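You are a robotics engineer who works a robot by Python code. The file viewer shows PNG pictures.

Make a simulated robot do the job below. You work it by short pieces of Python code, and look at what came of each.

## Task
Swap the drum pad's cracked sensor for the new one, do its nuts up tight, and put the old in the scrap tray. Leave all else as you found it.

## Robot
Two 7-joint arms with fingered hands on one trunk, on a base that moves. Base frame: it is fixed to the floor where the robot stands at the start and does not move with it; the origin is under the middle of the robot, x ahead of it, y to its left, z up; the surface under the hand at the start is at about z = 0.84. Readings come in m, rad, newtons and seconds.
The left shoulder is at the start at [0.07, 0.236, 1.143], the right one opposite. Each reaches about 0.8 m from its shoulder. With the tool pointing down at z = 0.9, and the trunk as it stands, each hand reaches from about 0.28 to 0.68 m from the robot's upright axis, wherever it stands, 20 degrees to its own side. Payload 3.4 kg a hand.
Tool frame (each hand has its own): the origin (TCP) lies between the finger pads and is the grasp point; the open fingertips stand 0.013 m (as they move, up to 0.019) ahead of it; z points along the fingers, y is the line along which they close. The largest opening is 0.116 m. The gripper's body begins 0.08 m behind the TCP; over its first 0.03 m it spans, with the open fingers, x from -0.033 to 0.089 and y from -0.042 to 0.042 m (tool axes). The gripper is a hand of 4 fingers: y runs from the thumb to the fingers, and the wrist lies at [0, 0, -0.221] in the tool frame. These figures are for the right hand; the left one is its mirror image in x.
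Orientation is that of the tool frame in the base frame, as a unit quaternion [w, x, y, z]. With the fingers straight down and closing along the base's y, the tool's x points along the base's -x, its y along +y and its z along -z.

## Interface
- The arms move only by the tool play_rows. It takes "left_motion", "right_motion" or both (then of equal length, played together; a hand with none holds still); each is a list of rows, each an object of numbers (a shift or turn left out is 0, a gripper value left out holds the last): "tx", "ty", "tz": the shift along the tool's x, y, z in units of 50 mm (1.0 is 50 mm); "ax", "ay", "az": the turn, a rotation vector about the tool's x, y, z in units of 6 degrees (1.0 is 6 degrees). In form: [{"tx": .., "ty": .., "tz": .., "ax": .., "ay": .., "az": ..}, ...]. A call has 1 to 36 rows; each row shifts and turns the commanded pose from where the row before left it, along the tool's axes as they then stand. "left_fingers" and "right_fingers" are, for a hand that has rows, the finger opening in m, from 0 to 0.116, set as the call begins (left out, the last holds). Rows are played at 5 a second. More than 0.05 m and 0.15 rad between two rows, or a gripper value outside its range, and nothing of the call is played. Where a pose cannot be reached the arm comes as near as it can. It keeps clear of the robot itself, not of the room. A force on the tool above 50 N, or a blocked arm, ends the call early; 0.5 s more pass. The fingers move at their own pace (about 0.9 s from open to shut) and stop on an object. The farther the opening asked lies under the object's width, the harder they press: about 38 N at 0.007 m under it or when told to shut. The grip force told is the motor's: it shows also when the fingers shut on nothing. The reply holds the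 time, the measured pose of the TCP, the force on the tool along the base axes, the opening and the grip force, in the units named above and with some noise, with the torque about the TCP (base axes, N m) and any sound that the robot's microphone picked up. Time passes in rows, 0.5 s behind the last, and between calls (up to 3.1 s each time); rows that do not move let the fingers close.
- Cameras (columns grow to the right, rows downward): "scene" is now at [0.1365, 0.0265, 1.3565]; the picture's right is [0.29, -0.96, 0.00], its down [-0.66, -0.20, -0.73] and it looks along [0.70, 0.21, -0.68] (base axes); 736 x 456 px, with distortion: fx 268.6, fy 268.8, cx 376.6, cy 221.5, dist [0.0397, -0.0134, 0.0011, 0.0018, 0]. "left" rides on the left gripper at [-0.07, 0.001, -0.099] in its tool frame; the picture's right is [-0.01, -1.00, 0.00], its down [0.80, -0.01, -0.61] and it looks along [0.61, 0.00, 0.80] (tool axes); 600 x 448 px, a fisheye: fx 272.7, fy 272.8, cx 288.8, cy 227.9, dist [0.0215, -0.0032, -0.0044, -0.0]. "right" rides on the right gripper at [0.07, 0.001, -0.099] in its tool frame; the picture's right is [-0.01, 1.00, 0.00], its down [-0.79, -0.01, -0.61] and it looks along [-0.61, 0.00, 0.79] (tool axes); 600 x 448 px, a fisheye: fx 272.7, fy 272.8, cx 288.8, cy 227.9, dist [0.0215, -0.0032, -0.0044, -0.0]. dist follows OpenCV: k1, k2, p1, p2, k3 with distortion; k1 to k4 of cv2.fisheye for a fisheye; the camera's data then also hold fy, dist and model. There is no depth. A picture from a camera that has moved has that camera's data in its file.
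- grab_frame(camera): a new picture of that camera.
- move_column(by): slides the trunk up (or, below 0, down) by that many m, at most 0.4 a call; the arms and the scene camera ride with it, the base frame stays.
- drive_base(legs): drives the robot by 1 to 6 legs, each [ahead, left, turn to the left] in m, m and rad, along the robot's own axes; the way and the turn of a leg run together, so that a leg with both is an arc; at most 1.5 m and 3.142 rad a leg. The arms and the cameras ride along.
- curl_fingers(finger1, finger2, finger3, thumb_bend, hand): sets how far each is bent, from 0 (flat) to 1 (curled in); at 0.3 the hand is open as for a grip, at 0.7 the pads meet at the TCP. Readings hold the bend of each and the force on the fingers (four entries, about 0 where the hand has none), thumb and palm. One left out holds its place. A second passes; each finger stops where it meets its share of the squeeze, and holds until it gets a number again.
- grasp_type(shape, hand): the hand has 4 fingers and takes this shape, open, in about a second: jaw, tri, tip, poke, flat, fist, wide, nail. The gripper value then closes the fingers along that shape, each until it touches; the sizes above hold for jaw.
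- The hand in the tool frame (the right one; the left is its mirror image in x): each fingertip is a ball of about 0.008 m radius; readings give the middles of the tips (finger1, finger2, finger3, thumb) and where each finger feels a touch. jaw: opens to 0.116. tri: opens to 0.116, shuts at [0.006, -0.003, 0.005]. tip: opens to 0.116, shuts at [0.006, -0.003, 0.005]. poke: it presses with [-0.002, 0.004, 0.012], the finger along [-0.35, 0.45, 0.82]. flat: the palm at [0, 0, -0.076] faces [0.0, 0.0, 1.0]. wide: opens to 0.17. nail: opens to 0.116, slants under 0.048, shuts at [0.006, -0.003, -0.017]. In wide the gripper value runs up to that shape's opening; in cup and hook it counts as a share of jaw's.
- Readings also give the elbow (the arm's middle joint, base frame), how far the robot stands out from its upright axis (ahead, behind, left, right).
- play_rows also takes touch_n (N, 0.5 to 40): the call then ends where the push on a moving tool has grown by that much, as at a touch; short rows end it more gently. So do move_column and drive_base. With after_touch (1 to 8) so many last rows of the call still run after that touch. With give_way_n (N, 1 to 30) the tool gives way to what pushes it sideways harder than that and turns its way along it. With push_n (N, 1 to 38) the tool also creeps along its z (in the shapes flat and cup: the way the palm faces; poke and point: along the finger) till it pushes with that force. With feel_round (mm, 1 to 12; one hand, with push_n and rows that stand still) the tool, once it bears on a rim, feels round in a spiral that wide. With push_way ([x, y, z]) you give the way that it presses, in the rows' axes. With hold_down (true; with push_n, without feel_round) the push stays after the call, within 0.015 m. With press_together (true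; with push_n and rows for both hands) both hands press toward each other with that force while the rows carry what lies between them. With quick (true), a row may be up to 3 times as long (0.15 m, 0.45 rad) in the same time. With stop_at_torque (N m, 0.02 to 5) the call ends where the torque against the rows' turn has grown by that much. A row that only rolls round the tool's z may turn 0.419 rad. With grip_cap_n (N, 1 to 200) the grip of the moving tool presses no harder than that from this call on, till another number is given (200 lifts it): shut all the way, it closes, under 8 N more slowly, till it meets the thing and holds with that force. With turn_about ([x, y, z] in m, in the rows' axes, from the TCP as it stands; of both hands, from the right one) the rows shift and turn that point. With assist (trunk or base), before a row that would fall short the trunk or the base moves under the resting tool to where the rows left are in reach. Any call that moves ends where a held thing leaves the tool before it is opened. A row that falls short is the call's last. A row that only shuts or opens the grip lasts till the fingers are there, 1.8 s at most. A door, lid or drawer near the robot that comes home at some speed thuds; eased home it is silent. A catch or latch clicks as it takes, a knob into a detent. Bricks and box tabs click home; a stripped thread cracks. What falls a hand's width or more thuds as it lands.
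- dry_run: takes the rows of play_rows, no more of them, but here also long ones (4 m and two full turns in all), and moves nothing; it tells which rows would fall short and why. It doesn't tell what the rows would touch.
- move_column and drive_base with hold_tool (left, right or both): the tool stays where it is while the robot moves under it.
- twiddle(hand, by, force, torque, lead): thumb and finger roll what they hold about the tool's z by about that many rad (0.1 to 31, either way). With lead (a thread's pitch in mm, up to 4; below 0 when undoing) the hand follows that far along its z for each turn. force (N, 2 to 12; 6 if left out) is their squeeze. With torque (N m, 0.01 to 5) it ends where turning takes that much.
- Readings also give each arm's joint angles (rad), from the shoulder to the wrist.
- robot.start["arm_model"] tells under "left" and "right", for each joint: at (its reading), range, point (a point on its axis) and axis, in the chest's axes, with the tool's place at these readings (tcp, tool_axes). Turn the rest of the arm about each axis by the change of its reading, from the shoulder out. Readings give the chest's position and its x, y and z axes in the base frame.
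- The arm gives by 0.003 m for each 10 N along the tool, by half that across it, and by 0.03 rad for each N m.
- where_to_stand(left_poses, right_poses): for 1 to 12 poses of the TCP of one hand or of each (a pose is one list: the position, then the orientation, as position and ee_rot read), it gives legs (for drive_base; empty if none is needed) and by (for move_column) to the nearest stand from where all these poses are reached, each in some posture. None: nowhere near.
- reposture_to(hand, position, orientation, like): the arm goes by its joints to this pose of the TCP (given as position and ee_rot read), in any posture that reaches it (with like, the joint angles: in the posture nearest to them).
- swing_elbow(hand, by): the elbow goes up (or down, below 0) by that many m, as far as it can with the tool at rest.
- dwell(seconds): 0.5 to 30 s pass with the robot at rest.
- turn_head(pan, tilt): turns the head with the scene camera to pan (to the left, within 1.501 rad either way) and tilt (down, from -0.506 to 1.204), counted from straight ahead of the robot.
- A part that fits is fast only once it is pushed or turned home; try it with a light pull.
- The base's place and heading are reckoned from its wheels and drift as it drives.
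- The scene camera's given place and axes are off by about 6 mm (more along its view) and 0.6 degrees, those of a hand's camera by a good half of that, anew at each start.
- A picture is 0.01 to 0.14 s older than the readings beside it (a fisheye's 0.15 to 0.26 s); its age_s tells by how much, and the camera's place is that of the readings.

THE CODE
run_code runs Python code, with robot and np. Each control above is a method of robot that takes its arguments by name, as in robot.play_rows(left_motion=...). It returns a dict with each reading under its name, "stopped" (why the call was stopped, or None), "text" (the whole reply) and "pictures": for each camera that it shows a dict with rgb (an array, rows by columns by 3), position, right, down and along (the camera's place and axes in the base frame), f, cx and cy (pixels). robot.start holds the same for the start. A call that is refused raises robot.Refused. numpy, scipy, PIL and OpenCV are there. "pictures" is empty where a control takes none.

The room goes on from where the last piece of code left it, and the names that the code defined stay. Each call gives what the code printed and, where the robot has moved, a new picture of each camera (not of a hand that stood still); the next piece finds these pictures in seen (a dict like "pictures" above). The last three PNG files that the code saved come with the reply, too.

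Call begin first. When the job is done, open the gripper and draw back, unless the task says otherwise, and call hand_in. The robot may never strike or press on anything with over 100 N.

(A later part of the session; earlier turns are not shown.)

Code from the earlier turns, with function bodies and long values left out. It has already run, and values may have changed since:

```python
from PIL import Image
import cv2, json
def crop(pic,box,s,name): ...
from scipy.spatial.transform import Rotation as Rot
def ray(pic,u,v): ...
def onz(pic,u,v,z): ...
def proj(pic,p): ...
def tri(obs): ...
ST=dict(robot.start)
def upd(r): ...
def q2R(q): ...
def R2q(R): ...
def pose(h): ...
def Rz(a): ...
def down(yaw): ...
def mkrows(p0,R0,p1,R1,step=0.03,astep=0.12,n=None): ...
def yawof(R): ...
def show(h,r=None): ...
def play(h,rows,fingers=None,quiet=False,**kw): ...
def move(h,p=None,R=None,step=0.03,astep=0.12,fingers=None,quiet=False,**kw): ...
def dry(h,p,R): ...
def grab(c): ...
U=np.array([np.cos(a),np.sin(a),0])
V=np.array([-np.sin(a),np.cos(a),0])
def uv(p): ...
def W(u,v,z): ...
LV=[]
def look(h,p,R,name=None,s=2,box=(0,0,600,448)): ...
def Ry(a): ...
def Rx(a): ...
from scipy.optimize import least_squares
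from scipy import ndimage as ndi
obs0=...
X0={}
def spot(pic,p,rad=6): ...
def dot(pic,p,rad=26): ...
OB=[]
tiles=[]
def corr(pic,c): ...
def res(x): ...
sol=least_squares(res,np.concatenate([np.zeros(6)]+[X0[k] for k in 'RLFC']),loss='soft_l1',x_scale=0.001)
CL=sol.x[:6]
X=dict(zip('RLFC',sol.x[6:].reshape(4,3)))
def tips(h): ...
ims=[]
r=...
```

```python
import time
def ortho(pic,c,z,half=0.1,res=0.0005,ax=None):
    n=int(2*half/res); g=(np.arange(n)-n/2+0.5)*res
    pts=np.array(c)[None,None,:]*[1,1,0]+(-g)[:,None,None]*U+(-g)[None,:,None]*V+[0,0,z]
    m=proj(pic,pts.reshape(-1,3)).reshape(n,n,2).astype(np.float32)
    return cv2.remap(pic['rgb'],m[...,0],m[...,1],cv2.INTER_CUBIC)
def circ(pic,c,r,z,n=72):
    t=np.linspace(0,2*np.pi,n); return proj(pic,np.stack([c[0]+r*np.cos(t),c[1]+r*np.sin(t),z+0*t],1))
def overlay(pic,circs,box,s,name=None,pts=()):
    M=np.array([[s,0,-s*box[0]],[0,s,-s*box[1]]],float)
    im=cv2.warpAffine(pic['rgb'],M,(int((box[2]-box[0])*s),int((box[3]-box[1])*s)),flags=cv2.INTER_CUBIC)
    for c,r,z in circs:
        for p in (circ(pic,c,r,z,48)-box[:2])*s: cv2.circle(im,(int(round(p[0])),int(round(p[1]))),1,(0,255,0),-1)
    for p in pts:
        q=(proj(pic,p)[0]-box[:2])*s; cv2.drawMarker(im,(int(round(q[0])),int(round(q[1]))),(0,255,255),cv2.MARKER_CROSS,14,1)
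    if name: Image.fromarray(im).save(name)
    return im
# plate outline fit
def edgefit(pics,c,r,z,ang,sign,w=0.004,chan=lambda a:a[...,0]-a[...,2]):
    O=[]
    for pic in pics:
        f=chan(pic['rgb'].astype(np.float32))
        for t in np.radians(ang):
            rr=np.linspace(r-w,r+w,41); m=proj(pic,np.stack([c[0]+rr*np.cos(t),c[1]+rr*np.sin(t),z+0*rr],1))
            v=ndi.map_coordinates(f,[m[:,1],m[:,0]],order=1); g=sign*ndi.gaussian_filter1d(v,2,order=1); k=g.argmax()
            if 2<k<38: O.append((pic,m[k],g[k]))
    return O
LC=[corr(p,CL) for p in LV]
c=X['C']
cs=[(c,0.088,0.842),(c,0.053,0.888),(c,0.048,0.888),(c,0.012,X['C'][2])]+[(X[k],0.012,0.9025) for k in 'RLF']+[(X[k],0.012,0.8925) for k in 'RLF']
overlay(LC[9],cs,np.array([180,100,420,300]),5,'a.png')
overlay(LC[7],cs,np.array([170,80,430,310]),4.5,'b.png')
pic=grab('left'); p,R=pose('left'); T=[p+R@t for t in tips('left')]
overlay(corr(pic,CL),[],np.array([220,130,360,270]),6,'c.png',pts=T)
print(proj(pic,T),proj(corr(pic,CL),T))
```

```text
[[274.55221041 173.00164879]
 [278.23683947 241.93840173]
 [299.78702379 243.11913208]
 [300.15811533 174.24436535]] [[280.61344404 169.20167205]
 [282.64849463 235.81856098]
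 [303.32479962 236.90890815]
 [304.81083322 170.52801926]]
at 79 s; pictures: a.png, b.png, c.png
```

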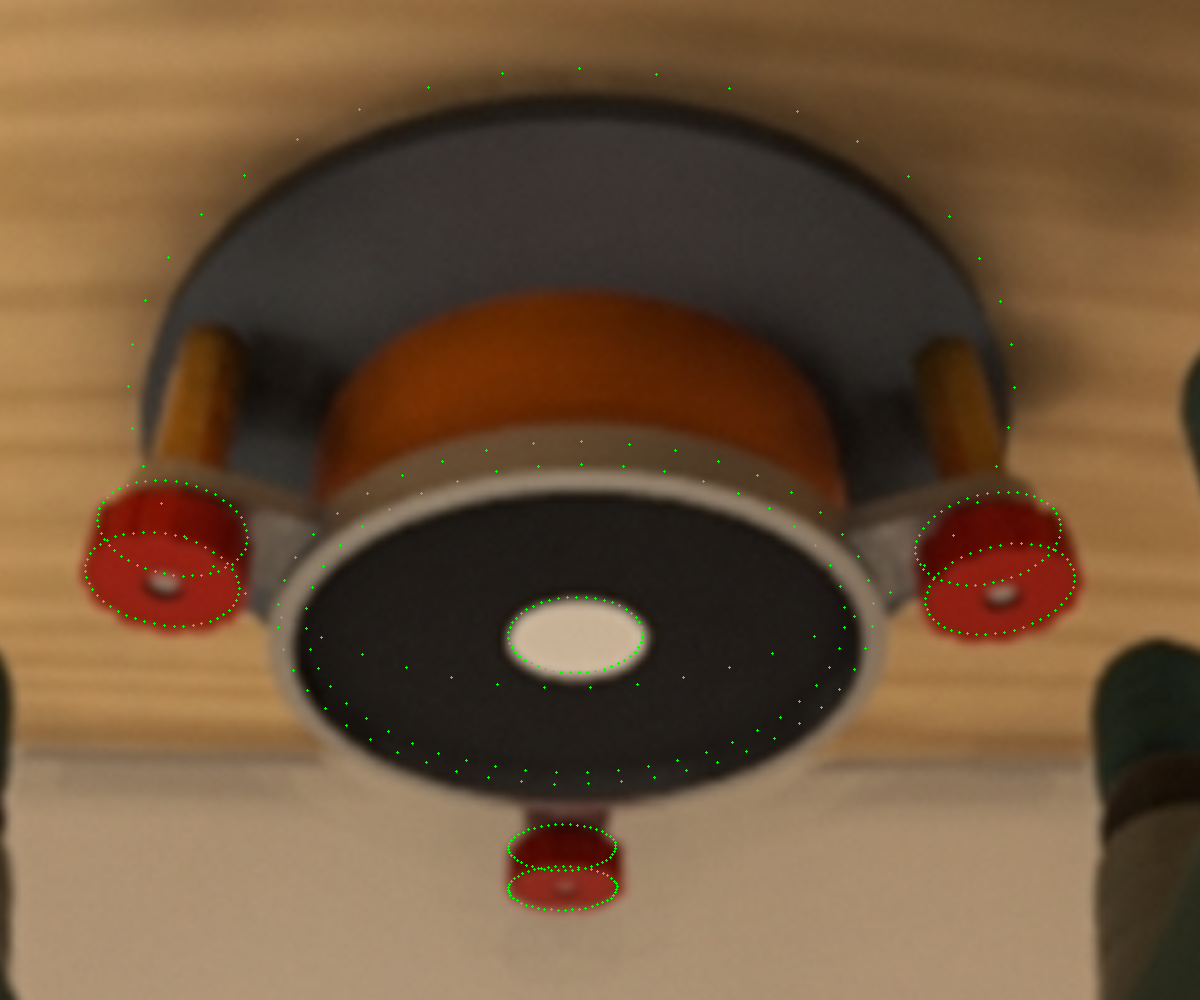

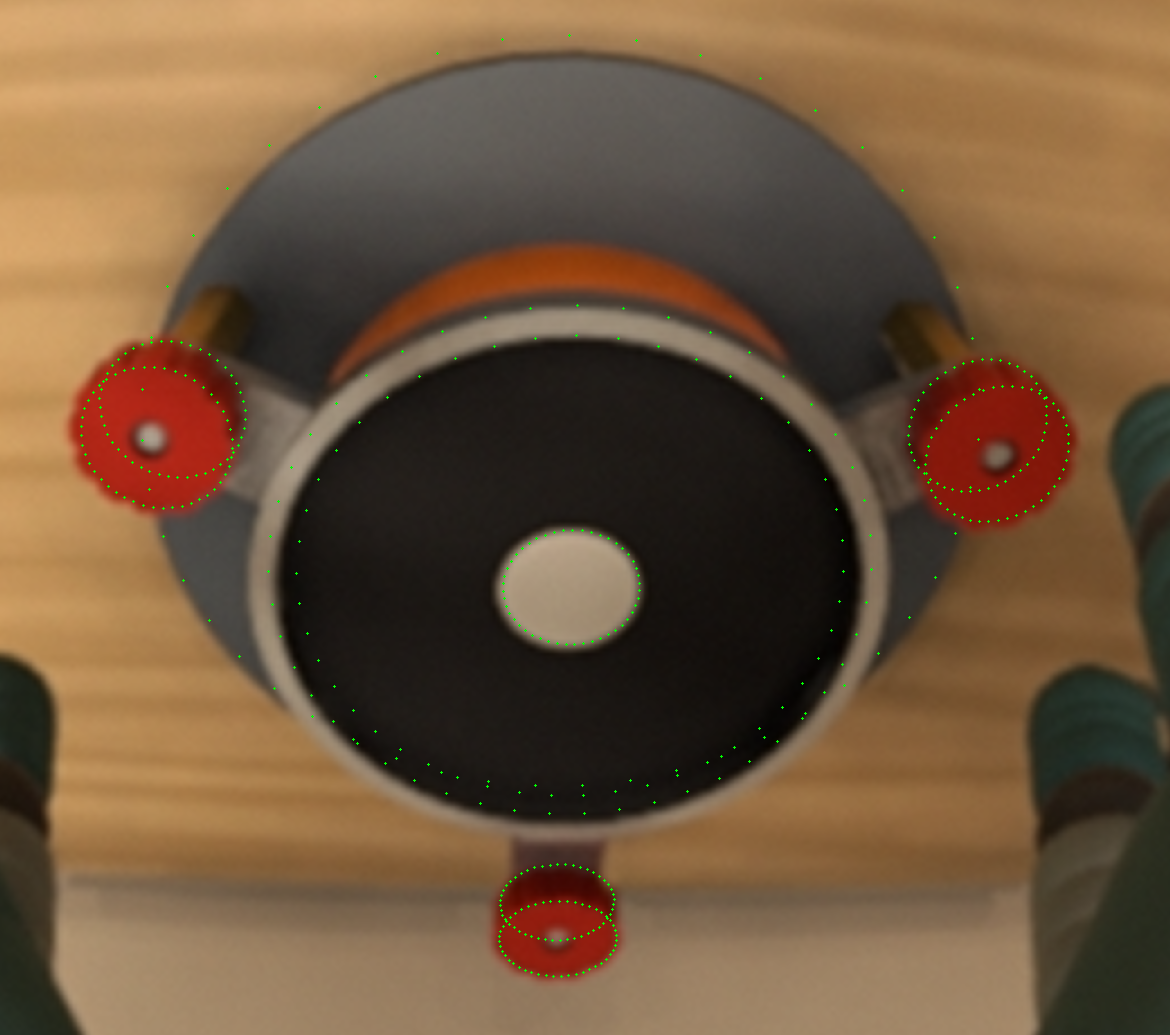

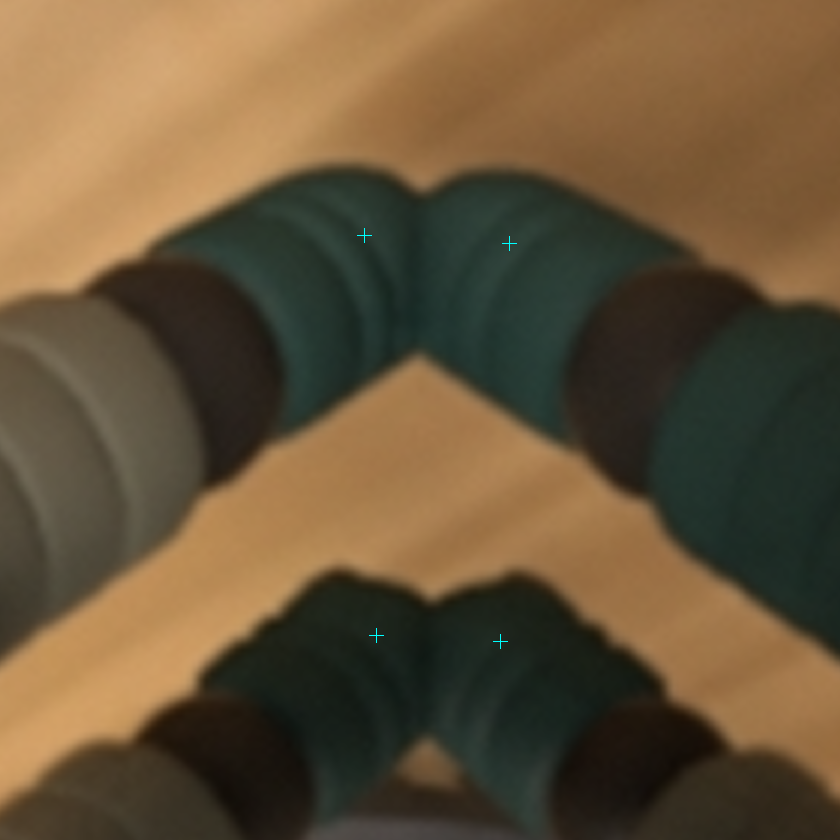

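```python
A=[]
for i in range(6):
    r=robot.grab_frame(camera='left'); A.append(list(r['pictures']['left']['position'])+list(r['pictures']['left']['along']))
print(list(r.keys())); print(np.std(A,0))
A=[]
for i in range(6):
    r=upd(robot.dwell(seconds=0.5)); A.append(r['left_position']+r['left_ee_rot']+r['left_mean force']+r['left_torque'])
print(np.std(A,0).round(4))
ims=[]
for b in [0.3,0.15,0.0]:
    r=upd(robot.curl_fingers(hand='left',finger1=0.55,thumb_bend=0.55,finger2=b,finger3=b)); print(b,ST['left_opening'],ST['left_shape'],tips('left').tolist(),ST['left_bend'])
    ims.append(grab('left')['rgb'])
r=upd(robot.curl_fingers(hand='left',finger1=0.55,thumb_bend=0.55,finger2=1,finger3=0.3)); print(ST['left_opening'],tips('left').tolist(),ST['left_bend'])
ims.append(grab('left')['rgb'])
Image.fromarray(np.vstack([np.hstack(ims[:2]),np.hstack(ims[2:])])).save('a.png')
```

```text
['stopped', 'text', 'taken', 'pictures']
[5.55111512e-17 0.00000000e+00 2.22044605e-16 0.00000000e+00
 0.00000000e+00 0.00000000e+00]
[0.     0.     0.     0.     0.     0.     0.     0.0986 0.1753 0.1663
 0.0327 0.0245 0.0206]
0.3 0.0446 fingers [[-0.0185, 0.0302, 0.0047], [0.0193, 0.063, 0.0056], [0.0186, -0.0625, 0.0058], [-0.0194, -0.0307, 0.005]] [0.55, 0.33, 0.33, 0.56]
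0.15 0.0446 fingers [[-0.0185, 0.0302, 0.0047], [0.0194, 0.0795, -0.0018], [0.0187, -0.0794, -0.002], [-0.0194, -0.0307, 0.005]] [0.55, 0.15, 0.15, 0.56]
0.0 0.0446 fingers [[-0.0185, 0.0302, 0.0047], [0.0185, 0.0927, -0.0104], [0.0194, -0.0919, -0.0111], [-0.0194, -0.0307, 0.005]] [0.55, 0.0, 0.0, 0.56]
0.0446 [[-0.0185, 0.0302, 0.0047], [0.0189, 0.0155, 0.0081], [0.0185, -0.066, 0.004], [-0.0194, -0.0307, 0.005]] [0.55, 0.64, 0.3, 0.56]
at 87 s; pictures: scene, left, a.png
```

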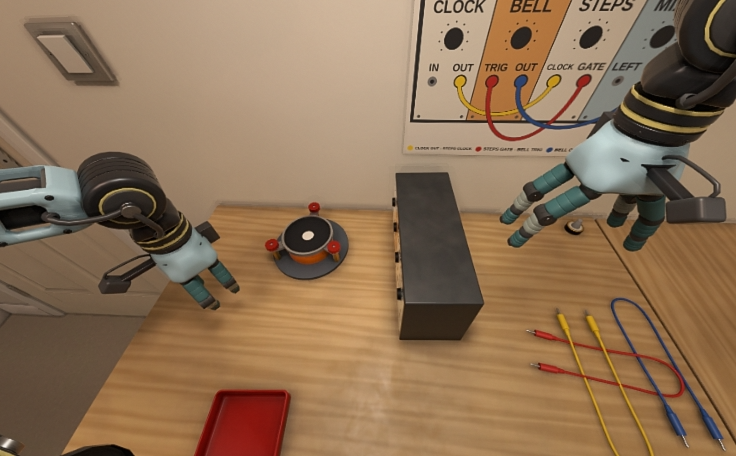

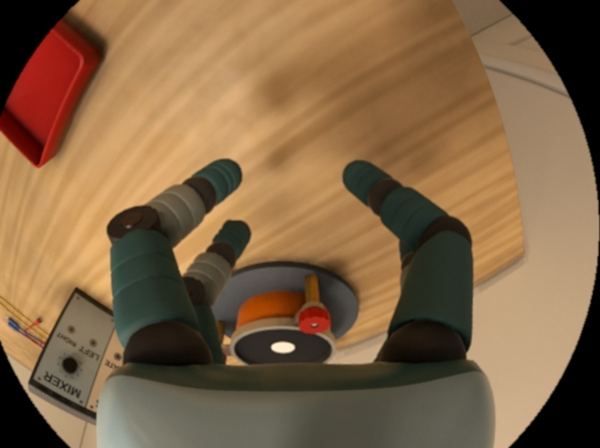

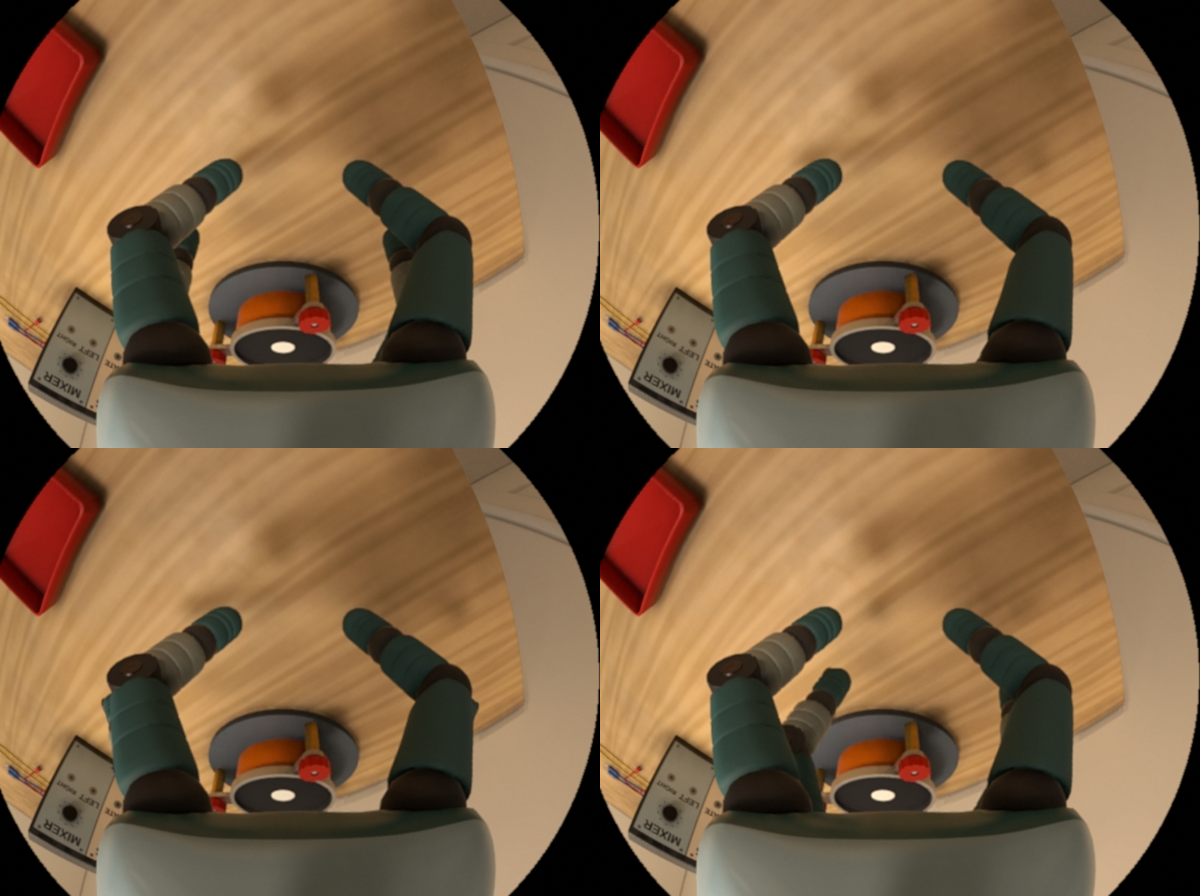

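```python
def rd(h): return upd(robot.dwell(seconds=0.5))
def goto(h,p,R=None,a=(0,0,0),tol=0.0012,step=0.03,astep=0.13,fingers=None,quiet=False,it=2):
    R=pose(h)[1] if R is None else R
    t=np.array(p,float)-R@np.array(a,float)
    r=move(h,t,R,step=step,astep=astep,fingers=fingers,quiet=True)
    if r.get('stopped'): return r
    for i in range(it+1):
        r=rd(h); p0,R0=pose(h); e=np.linalg.norm(p0+R0@np.array(a,float)-p); ea=Rot.from_matrix(R0.T@R).magnitude()
        if (e<tol and ea<0.008) or i==it: break
        if e>0.012 or ea>0.06: print('FAR OFF',e,ea); break
        r=move(h,t,R,quiet=True)
    if not quiet: print('at',(p0+R0@np.array(a,float)).round(4),'err',round(e,4),round(ea,3),end=' '); show(h)
    return r
NP=np.array([-0.019,0,0.005]); FP=np.array([0.019,0,0.005])
r=upd(robot.grasp_type(shape='tip',hand='left'))
goto('left',W(0.58,0.15,0.98),down(100),fingers=0.08)
goto('left',W(0.60,0.13,0.98),down(20)); LV.append(grab('left'))
goto('left',W(0.63,0.10,0.98),down(-50)); LV.append(grab('left'))
goto('left',W(0.66,0.08,0.97),down(-50)); LV.append(grab('left'))
goto('left',[X['L'][0],X['L'][1],0.93],down(-50),a=NP); LV.append(grab('left'))
play('left',[{}]*4,fingers=0.002)
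r=move('left',pose('left')[0]-[0,0,0.03],step=0.001,touch_n=1.5)
rd('left');show('left');print(ST['left_mean force'],ST['left_finger forces'],tips('left'))
pic=grab('left')
r=move('left',pose('left')[0]+[0,0,0.02])
crop(pic,(150,60,450,300),4,'a.png')
```

```text
at [0.5421 0.2522 0.9814] err 0.0024 0.005 left t=92.4 p=[0.5421 0.2522 0.9814] yaw=99.7 z=[ 0.001  0.002 -1.   ] F=[-0.3, -0.2, -0.9] T=[0.01, 0.0, -0.02] open=0.0795 g=0.1 j=[-0.532, 2.211, 0.595, 2.121, -1.117, 1.265, 0.815]
at [0.5653 0.2382 0.9806] err 0.0008 0.007 left t=97.7 p=[0.5653 0.2382 0.9806] yaw=19.8 z=[ 0.006 -0.001 -1.   ] F=[-0.2, 0.1, -0.5] T=[-0.04, 0.03, 0.01] open=0.0795 g=0.1 j=[-0.733, 2.224, 0.801, 2.042, -1.169, 1.319, -0.531]
at [0.6039 0.2145 0.9808] err 0.0032 0.004 left t=103.1 p=[0.6039 0.2145 0.9808] yaw=-50.2 z=[ 0.003  0.001 -1.   ] F=[-0.6, 0.0, 0.0] T=[0.0, 0.0, -0.04] open=0.0795 g=0.1 j=[-0.899, 2.344, 0.956, 1.89, -1.169, 1.346, -1.726]
at [0.6336 0.2004 0.9693] err 0.0009 0.003 left t=104.6 p=[0.6336 0.2004 0.9693] yaw=-50.1 z=[-0.001  0.003 -1.   ] F=[0.1, 0.2, -0.9] T=[0.0, 0.0, 0.0] open=0.0791 g=0.0 j=[-0.991, 2.456, 0.99, 1.754, -1.164, 1.325, -1.744]
at [0.5941 0.256  0.9299] err 0.0007 0.006 left t=107.5 p=[0.5818 0.2705 0.9349] yaw=-49.6 z=[-0.002  0.001 -1.   ] F=[-0.5, 0.5, 0.1] T=[0.0, 0.02, -0.01] open=0.0791 g=0.0 j=[-0.88, 2.189, 0.798, 1.957, -1.276, 1.274, -1.813]
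left t=111.4 p=[0.5818 0.2704 0.9349] yaw=-49.6 z=[-0.002  0.001 -1.   ] F=[0.8, 0.6, 0.6] T=[-0.01, -0.05, 0.02] open=0.0 g=37.9 j=[-0.88, 2.189, 0.798, 1.957, -1.276, 1.274, -1.813] | left_mean force: [0.02, -0.05, 0.02] / right_mean force: [-0.06, 0.16, 0.0] / left joints allow a turn about the tool's z of: [1.222, -5.061]
left t=116.3 p=[0.5805 0.2694 0.9157] yaw=-49.6 z=[-0.002  0.001 -1.   ] F=[1.4, -0.4, -0.6] T=[0.02, -0.04, -0.01] open=0.0 g=38.5 j=[-0.871, 2.222, 0.719, 1.962, -1.278, 1.194, -1.813] STOP:stopped in row 22 (left hand): the force on the tool changed by as much as was asked; the commanded pose now lies on the row's line, as far along as the tool got | left joints allow a turn about the tool's z of: [1.222, -4.887]
left t=116.8 p=[0.5823 0.2703 0.915 ] yaw=-49.6 z=[-0.002  0.001 -1.   ] F=[-0.8, 0.3, 0.7] T=[0.02, -0.02, 0.01] open=0.0 g=38.2 j=[-0.874, 2.225, 0.719, 1.957, -1.278, 1.192, -1.815]
[-0.23, 0.2, 0.44] [0.1, 0.0, 0.0, 0.0, 0.0, 0.0] [[-0.0194  0.0056  0.004 ]
 [ 0.0193  0.003   0.0038]
 [ 0.019  -0.0052  0.0037]
 [-0.0191 -0.0026  0.0031]]
left t=117.5 p=[0.5826 0.2698 0.9346] yaw=-49.6 z=[-0.002  0.001 -1.   ] F=[0.1, 0.4, -0.3] T=[0.0, 0.02, 0.0] open=0.0 g=38.1 j=[-0.833, 2.218, 0.731, 1.957, -1.244, 1.236, -1.827] | left joints allow a turn about the tool's z of: [1.222, -5.061]
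at 117 s; pictures: scene, left, a.png
```

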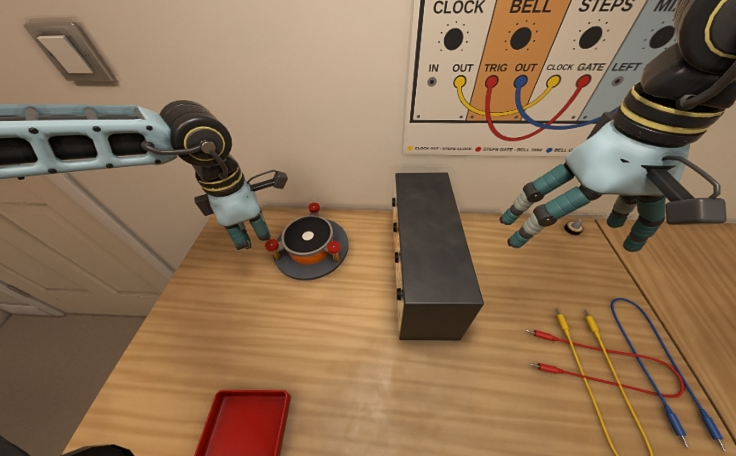

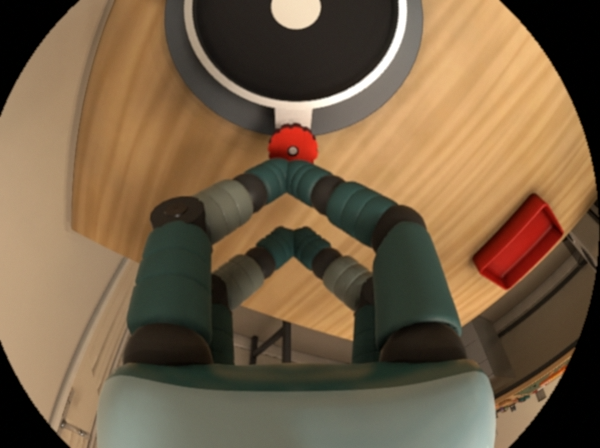

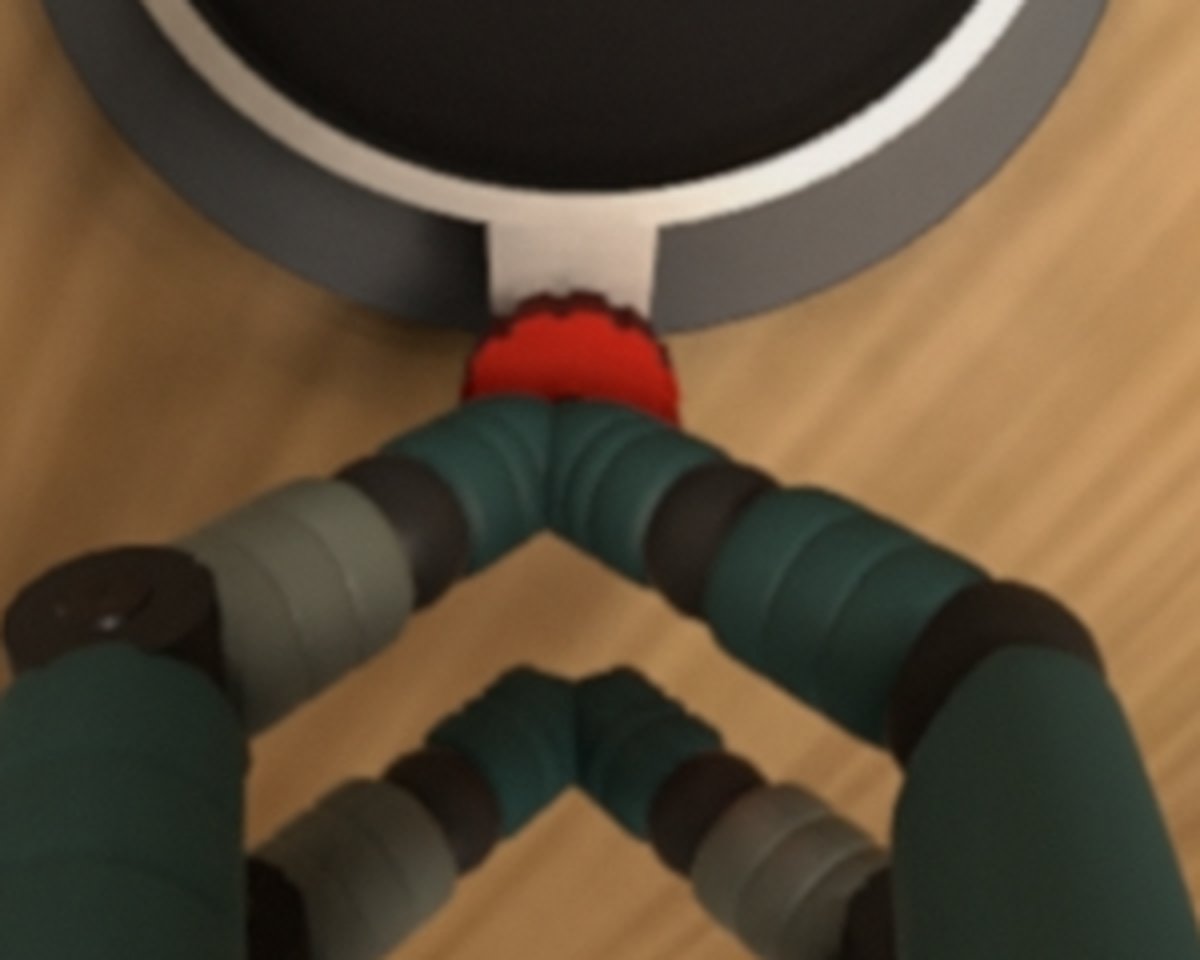

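```python
OB=[]
for i,pic in enumerate(LV):
    pc=corr(pic,CL)
    for k in 'RLFC':
        u,v=proj(pc,X[k])[0]
        if not(30<u<570 and 30<v<350): continue
        s=dot(pc,X[k]) if k=='C' else spot(pc,X[k])
        if s is not None and np.hypot(s[0]-u,s[1]-v)<4.5: OB.append((i,k,s))
nV=len(LV)
def vcorr(pic,d):
    q=dict(pic); Rr=Rot.from_rotvec(d[3:]).as_matrix(); piv=np.array(pic['position'])
    q['position']=piv+d[:3]
    for a in('right','down','along'): q[a]=Rr@np.array(pic[a])
    return q
def res(x):
    c=x[:6]; XX=dict(zip('RLFC',x[6:18].reshape(4,3))); D=x[18:].reshape(nV,6)
    pcs=[corr(vcorr(LV[i],D[i]),c) for i in range(nV)]
    return np.concatenate([(proj(pcs[i],XX[k])[0]-s)/0.3 for i,k,s in OB]+[c[:3]/0.004,c[3:]/0.007,(D[:,:3]/0.0007).ravel(),(D[:,3:]/0.002).ravel(),[(XX[k][2]-0.9022)/0.0012 for k in 'RLF']])
sol=least_squares(res,np.concatenate([CL]+[X[k] for k in 'RLFC']+[np.zeros(6*nV)]),loss='soft_l1',x_scale=0.001)
CL=sol.x[:6]; X=dict(zip('RLFC',sol.x[6:18].reshape(4,3))); D=sol.x[18:].reshape(nV,6)
print(CL.round(4),{k:v.round(4) for k,v in X.items()},len(OB)); print(D.std(0).round(4), np.abs(sol.fun[:2*len(OB)]*0.3).mean())
LC=[corr(vcorr(LV[i],D[i]),CL) for i in range(nV)]
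# hoop inner edge
gray=lambda a:a.mean(2)
O=edgefit([LC[i] for i in (0,1,2,5,6,7,9,11,12)],X['C'],0.05,0.892,np.arange(0,360,10),1,w=0.003,chan=gray)
def rs(x): return [np.linalg.norm(onz(p,m[0],m[1],x[3])[:2]-x[:2])-x[2] for p,m,g in O]
s=least_squares(rs,[*X['C'][:2],0.05,0.892],loss='soft_l1',f_scale=0.0003,x_scale=0.001); print('hoop inner',s.x.round(4),np.median(np.abs(s.fun)))
for i,(u,v) in [(1,(200,242)),(1,(380,243)),(0,(200,291)),(0,(380,291)),(2,(240,313)),(2,(400,234))]:
    print(uv(onz(LC[i],u,v,0.841)))
overlay(LC[13],[(X['C'],0.05,s.x[3]),(X['C'],0.055,s.x[3]),(X['L'],0.013,0.903)],np.array([150,0,450,240]),4,'a.png',pts=[X['L']])
overlay(LC[1],[],np.array([150,180,450,300]),4,'b.png',pts=[W(u,v,0.841) for u in(0.79,0.80,0.81) for v in(0,0.15)])
```

```text
[-0.0015  0.0018 -0.005  -0.0028 -0.      0.0002] {'R': array([0.6169, 0.1282, 0.902 ]), 'L': array([0.5948, 0.255 , 0.9021]), 'F': array([0.7157, 0.2107, 0.9021]), 'C': array([0.6424, 0.1979, 0.8866])} 48
[0.0004 0.0004 0.0003 0.0005 0.0005 0.0004] 0.06491804075694363
hoop inner [0.6425 0.198  0.0498 0.8938] 0.00011387626533356301
[ 0.797 -0.036  0.841]
[0.798 0.181 0.841]
[ 0.799 -0.059  0.841]
[0.798 0.203 0.841]
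[ 0.798 -0.132  0.841]
[0.81  0.143 0.841]
at 117 s; pictures: a.png, b.png
```

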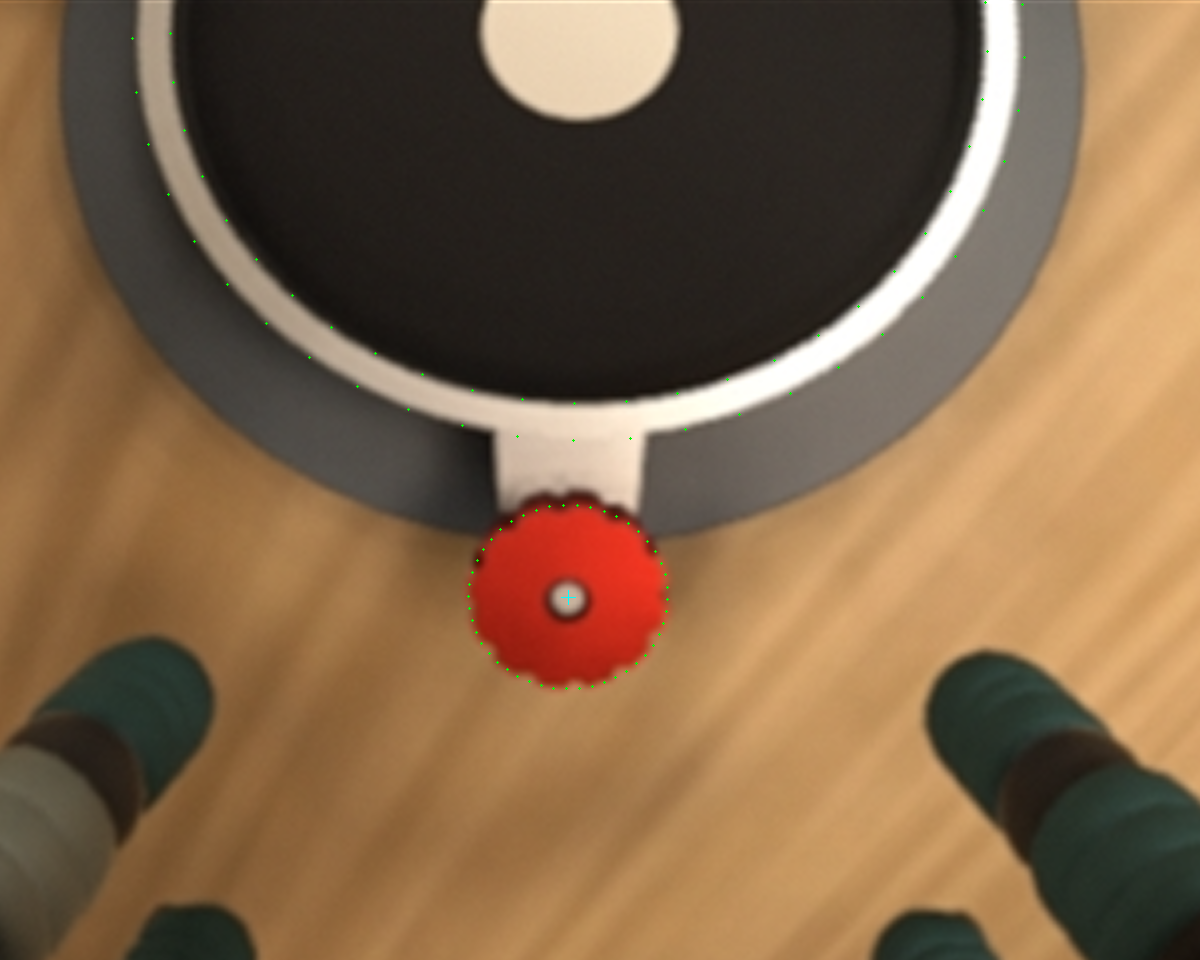

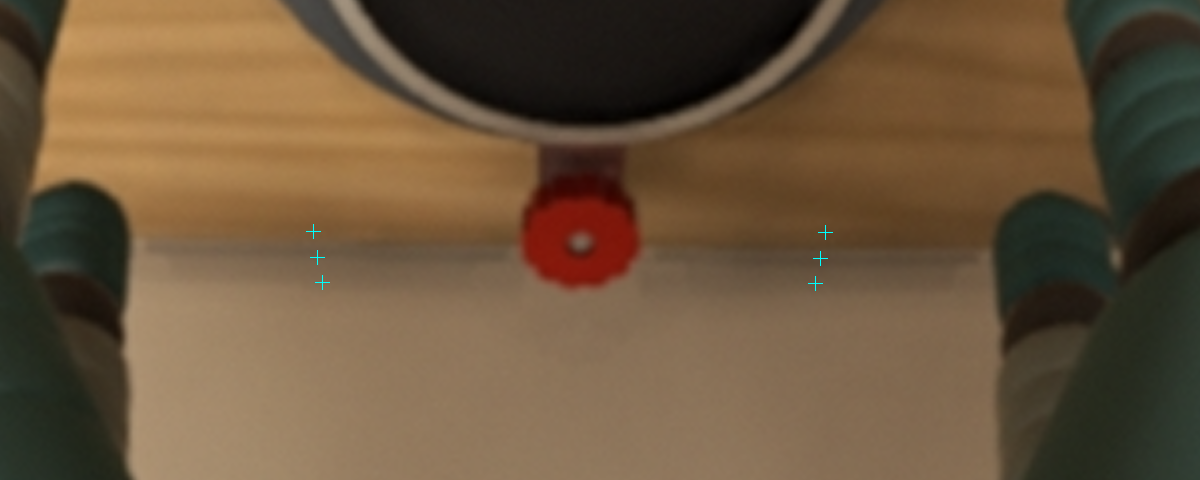

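```python
CMD={};VAR={}
def sync(h): CMD[h]=pose(h); VAR[h]=1.0
def integ(p,R,rows,about=None):
    p=p.copy();R=R.copy(); a=np.zeros(3) if about is None else np.array(about,float)
    for w in rows:
        q=p+R@a+R@np.array([w.get('tx',0),w.get('ty',0),w.get('tz',0)])*0.05
        R=R@Rot.from_rotvec(np.radians(6)*np.array([w.get('ax',0),w.get('ay',0),w.get('az',0)])).as_matrix()
        p=q-R@a
    return p,R
def fuse(h):
    p,R=CMD[h]; pm,Rm=pose(h); rv=Rot.from_matrix(R.T@Rm).as_rotvec()
    if np.linalg.norm(pm-p)>0.004 or np.linalg.norm(rv)>0.025:
        print('resync',(pm-p).round(4),rv.round(3)); sync(h); return
    k=VAR[h]/(VAR[h]+1); VAR[h]=max(VAR[h]*(1-k),0.1)
    CMD[h]=(p+k*(pm-p),R@Rot.from_rotvec(k*rv).as_matrix())
def extra(r): 
    keys=list(robot.start.keys())+['left_mean','right_mean','left joints allow','right joints allow']
    return ' / '.join(l for l in r['text'].split('\n') if not any(l.startswith(k) for k in keys))
def show(h,r=None):
    p,R=pose(h)
    s=f"{h} t={ST['time_s']} p={p.round(4)} yaw={yawof(R):.1f} z={R[:2,2].round(3)} F={ST[h+'_force']} T={ST[h+'_torque']} open={ST[h+'_opening']} g={ST[h+'_grasp_force']}"
    if r is not None and extra(r): s+=' | '+extra(r)
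    print(s)
def play(h,rows,fingers=None,quiet=False,**kw):
    a={h+'_motion':rows}
    if fingers is not None: a[h+'_fingers']=float(fingers)
    r=upd(robot.play_rows(**a,**kw))
    if r.get('stopped') or 'push_n' in kw or 'give_way_n' in kw or 'short' in r['text']: sync(h)
    else: CMD[h]=integ(*CMD[h],rows,kw.get('turn_about'))
    if not quiet or r.get('stopped') or 'short' in r['text']: show(h,r)
    return r
def move(h,p=None,R=None,a=(0,0,0),step=0.03,astep=0.12,fingers=None,quiet=False,**kw):
    p0,R0=CMD[h]; R=R0 if R is None else R; a=np.array(a,float)
    q0=p0+R0@a; p=q0 if p is None else np.array(p,float)
    rows=mkrows(q0,R0,p,R,step,astep)
    if a.any(): kw['turn_about']=a.tolist()
    for i in range(0,len(rows),36):
        r=play(h,rows[i:i+36],fingers,quiet,**kw)
        if r.get('stopped') or 'short' in r['text']: break
    return r
def rel(h,d,**kw): return move(h,CMD[h][0]+np.array(d,float),**kw)
def goto(h,p,R=None,a=(0,0,0),quiet=False,**kw):
    R=CMD[h][1] if R is None else R
    r=move(h,p,R,a,quiet=True,**kw)
    if r.get('stopped') or 'short' in r['text']: raise RuntimeError('goto stopped')
    rd(h); fuse(h); p0,R0=CMD[h]
    if np.linalg.norm(p0+R0@np.array(a)-p)>0.0003 or Rot.from_matrix(R0.T@R).magnitude()>0.003:
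        if np.linalg.norm(p0+R0@np.array(a)-p)>0.015: raise RuntimeError('far off')
        r=move(h,p,R,a,quiet=True); rd(h)
    p0,R0=pose(h)
    if not quiet: print('at',(p0+R0@np.array(a,float)).round(4),'err',((p0+R0@np.array(a,float)-p)*1000).round(1),end=' '); show(h)
    return r
CC={'left':CL,'right':np.zeros(6)}
def cam(h): return corr(grab(h),CC[h])
def toolcam(h,pic):
    p,R=pose(h); q=dict(pic); q['position']=R.T@(pic['position']-p)
    for a in('right','down','along'): q[a]=R.T@pic[a]
    return q
def forces(h,s=1.0):
    r=upd(robot.dwell(seconds=s)); return np.array(r[h+'_mean force'])
def fing(h): print('   tips',tips(h).round(4).tolist(),'ff',ST[h+'_finger forces'],'bend',ST[h+'_bend'],{k:v for k,v in ST.items() if 'touch' in k and k.startswith(h)})
rd('left');sync('left');sync('right')
def at(k,z): return np.array([X[k][0],X[k][1],z])
goto('left',at('L',0.925),down(-50),a=NP,fingers=0.038)
goto('left',at('L',0.912),down(-50),a=NP)
goto('left',at('L',0.899),down(-50),a=NP,step=0.004)
pic=cam('left'); s=spot(pic,X['L']); p,R=pose('left'); q=onz(pic,*s,0.9021); print(q,R.T@(q-p)); fing('left')
overlay(pic,[(X['L'],0.013,0.903)],np.array([190,80,400,260]),5,'a.png',pts=[p+R@t for t in tips('left')]);
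```

```text
at [0.5947 0.2565 0.9251] err [-0.2  1.5  0.1] left t=120.3 p=[0.5825 0.2711 0.9301] yaw=-50.1 z=[-0.003 -0.005] F=[-0.3, 0.4, 0.8] T=[0.01, 0.02, -0.02] open=0.0386 g=0.2
at [0.5948 0.255  0.9128] err [-0.   0.1  0.8] left t=121.6 p=[0.5826 0.2696 0.9178] yaw=-50.1 z=[0. 0.] F=[-0.4, -0.6, -0.3] T=[-0.03, 0.0, 0.03] open=0.0386 g=0.0
at [0.5948 0.257  0.9005] err [-0.   2.1  1.5] left t=124.1 p=[0.5826 0.2716 0.9055] yaw=-50.1 z=[0. 0.] F=[0.2, 0.1, -0.2] T=[0.02, 0.05, -0.03] open=0.0386 g=0.0
[0.594361   0.25360996 0.9021    ] [-0.02134342 -0.00253401  0.0034    ]
   tips [[-0.0198, 0.0272, 0.004], [0.0189, 0.0267, 0.0037], [0.0192, -0.0266, 0.0039], [-0.019, -0.0258, 0.0047]] ff [0.0, 0.1, 0.0, 0.0, 0.0, 0.1] bend [0.57, 0.57, 0.57, 0.57] {}
at 124 s; pictures: scene, left, a.png
```

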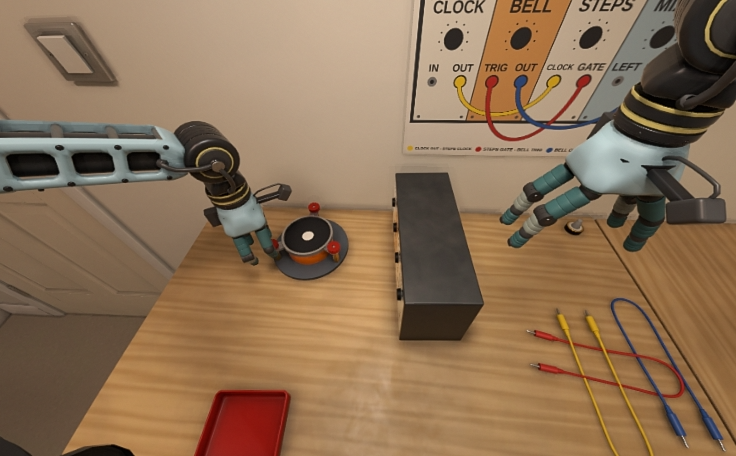

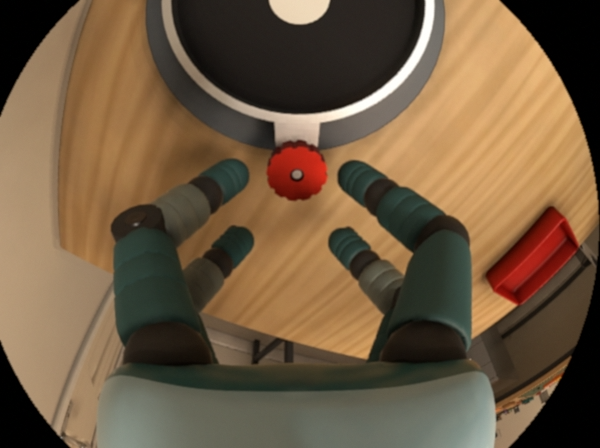

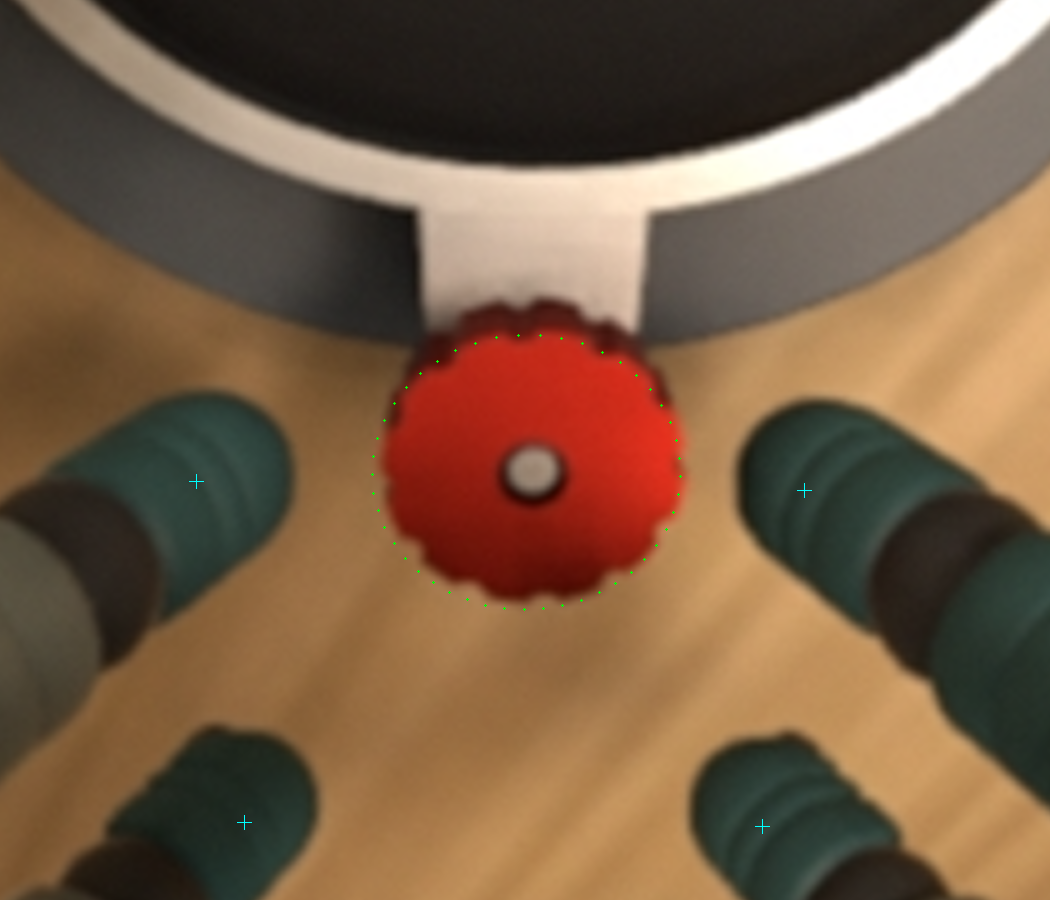

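```python
def nut_in_tool(h,k,ztop,rad=7):
    pic=cam(h); s=spot(pic,at(k,ztop),rad)
    if s is None: return None,pic
    p,R=pose(h); q=onz(pic,*s,ztop); return R.T@(q-p),pic
def servo(h,k,ztop,a,n=5,tol=0.0007,zt=None):
    for i in range(n):
        t,pic=nut_in_tool(h,k,ztop); p,R=pose(h); e=R@(t-a); e[2]=0 if zt is None else zt-(p+R@a)[2]
        print('  nut in tool',t.round(4),'e',(e*1000).round(1))
        if np.linalg.norm(e[:2])<tol and abs(e[2])<0.001: break
        rel(h,e*0.8,quiet=True); rd(h)
    return pic
for i in range(2): rd('left'); print(pose('left')[0], nut_in_tool('left','L',0.9021)[0])
servo('left','L',0.9021,NP,zt=0.899)
r=play('left',[{}]*8,fingers=0.0,grip_cap_n=8); fing('left'); print(r['text'])
pic=cam('left');crop(pic,(190,80,400,260),5,'a.png')
```

```text
[0.5826 0.2716 0.9055] [-0.02134513 -0.00257194  0.0034    ]
[0.5826 0.2716 0.9055] [-0.02127845 -0.00250026  0.0034    ]
  nut in tool [-0.0213 -0.0025  0.0034] e [-0.5 -3.4 -1.5]
  nut in tool [-0.0179 -0.0004  0.001 ] e [-1.1  0.6  0.9]
  nut in tool [-0.0182 -0.0004  0.0015] e [-0.8  0.4  0.4]
  nut in tool [-0.0223  0.0009  0.0015] e [ 2.8 -2.   0.4]
  nut in tool [-0.0181  0.001   0.0024] e [ 0.1  1.3 -0.5]
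left t=133.1 p=[0.5833 0.2676 0.9042] yaw=-50.1 z=[0. 0.] F=[0.1, -1.1, 0.4] T=[0.02, -0.01, 0.0] open=0.0152 g=8.5 | left_touch: [[-0.0189, 0.0122, 0.0042], -, -, [-0.018, -0.0127, 0.003]]
   tips [[-0.0182, 0.0179, 0.0043], [0.0194, 0.0042, 0.0041], [0.0187, -0.0071, 0.0043], [-0.0193, -0.0197, 0.0041]] ff [6.6, 0.1, 0.0, 0.0, 6.6, 0.1] bend [0.63, 0.72, 0.71, 0.62] {'left_touch': [[-0.0189, 0.0122, 0.0042], None, None, [-0.018, -0.0127, 0.003]]}
time_s: 133.1
left_position: [0.5833, 0.2676, 0.9042]
left_ee_rot: [0.0, 0.423, 0.906, 0.0]
left_force: [0.1, -1.1, 0.4]
left_mean force: [0.06, -0.17, -0.09]
left_torque: [0.02, -0.01, 0.0]
left_opening: 0.0152
left_grasp_force: 8.5
left_shape: tip
left_bend: [0.63, 0.72, 0.71, 0.62]
left_finger forces: [6.6, 0.1, 0.0, 0.0, 6.6, 0.1]
left_fingertips: [[-0.0182, 0.0179, 0.0043], [0.0194, 0.0042, 0.0041], [0.0187, -0.0071, 0.0043], [-0.0193, -0.0197, 0.0041]]
left_touch: [[-0.0189, 0.0122, 0.0042], -, -, [-0.018, -0.0127, 0.003]]
left_joint angles: [-0.894, 2.244, 0.703, 1.953, -1.286, 1.154, -1.817]
left_elbow: [0.3356, 0.4118, 1.2426]
right_position: [0.59, -0.215, 1.0799]
right_ee_rot: [-0.001, -0.094, 0.996, 0.0]
right_force: [-0.3, -0.5, 0.1]
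right_mean force: [-0.06, 0.07, -0.08]
right_torque: [-0.01, 0.04, -0.01]
right_opening: 0.116
right_grasp_force: 0.1
right_shape: jaw
right_bend: [0.3, 0.3, 0.3, 0.3]
right_finger forces: [0.1, 0.0, 0.0, 0.1, 0.0, 0.0]
right_fingertips: [[0.0184, 0.0654, 0.004], [-0.0189, 0.0667, 0.0051], [-0.0199, -0.0667, 0.0051], [0.0184, -0.0654, 0.005]]
right_joint angles: [2.265, 1.098, -1.778, 2.138, -1.082, 1.752, 2.625]
right_elbow: [0.4685, -0.4882, 1.2352]
left joints allow a turn about the tool's z of: [1.222, -4.887]
trunk travel left (down, up): [-0.65, 0.29]
robot x, y, heading: [0.1966, -0.0629, 0.185]
stands out: [0.507, 0.263, 0.516, 0.533]
chest position: [0.1991, -0.0625, 1.1429]
chest axes: [[0.9827, 0.185, -0.0025], [-0.185, 0.9827, 0.0001], [0.0025, 0.0004, 1.0]]
head pan, tilt: [0.052, 0.852]
at 133 s; pictures: scene, left, a.png
```

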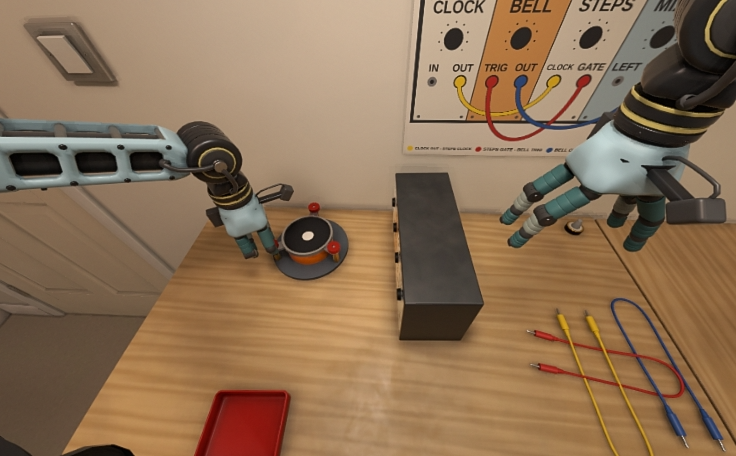

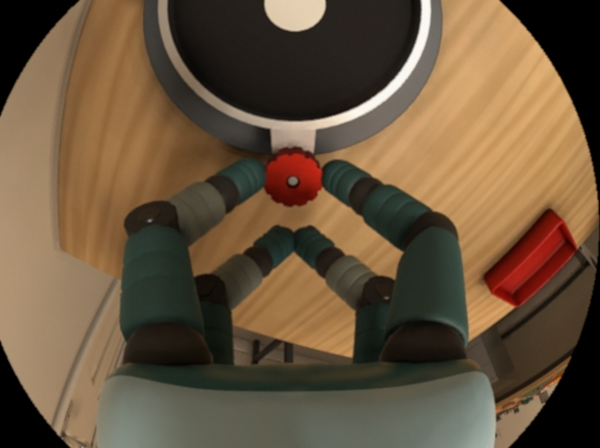

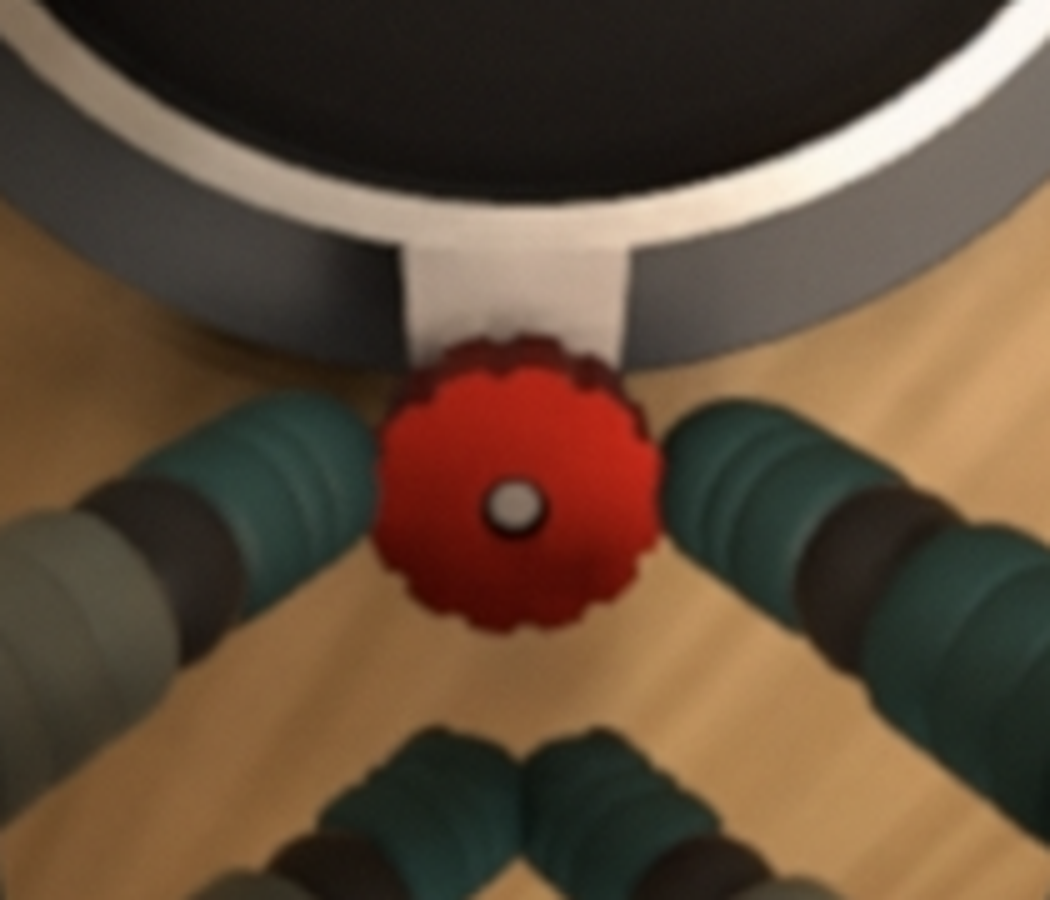

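```python
before=cam('left')
r=upd(robot.twiddle(hand='left',by=-0.25,force=10,lead=-0.8)); show('left',r); fing('left'); sync('left')
pic=cam('left');crop(pic,(190,80,400,260),5,'a.png')
Image.fromarray(np.hstack([ortho(q,X['L'],0.903,0.03,0.0001) for q in(before,pic)])).save('b.png')
```

```text
left t=138.7 p=[0.5845 0.2669 0.9046] yaw=-35.9 z=[-0.002  0.001] F=[-0.1, -0.2, -1.6] T=[-0.02, -0.02, -0.02] open=0.0209 g=0.0 | fingers rolled: -0.244 / strokes: 1
   tips [[-0.0196, 0.0178, 0.0039], [0.019, 0.0078, 0.0058], [0.0188, -0.012, 0.0049], [-0.0194, -0.0234, 0.0043]] ff [0.0, 0.0, 0.0, 0.1, 0.2, 0.1] bend [0.64, 0.7, 0.68, 0.59] {'left_touch': [[-0.0189, 0.0122, 0.0042], None, None, [-0.018, -0.0127, 0.003]]}
at 139 s; pictures: scene, left, a.png, b.png
```

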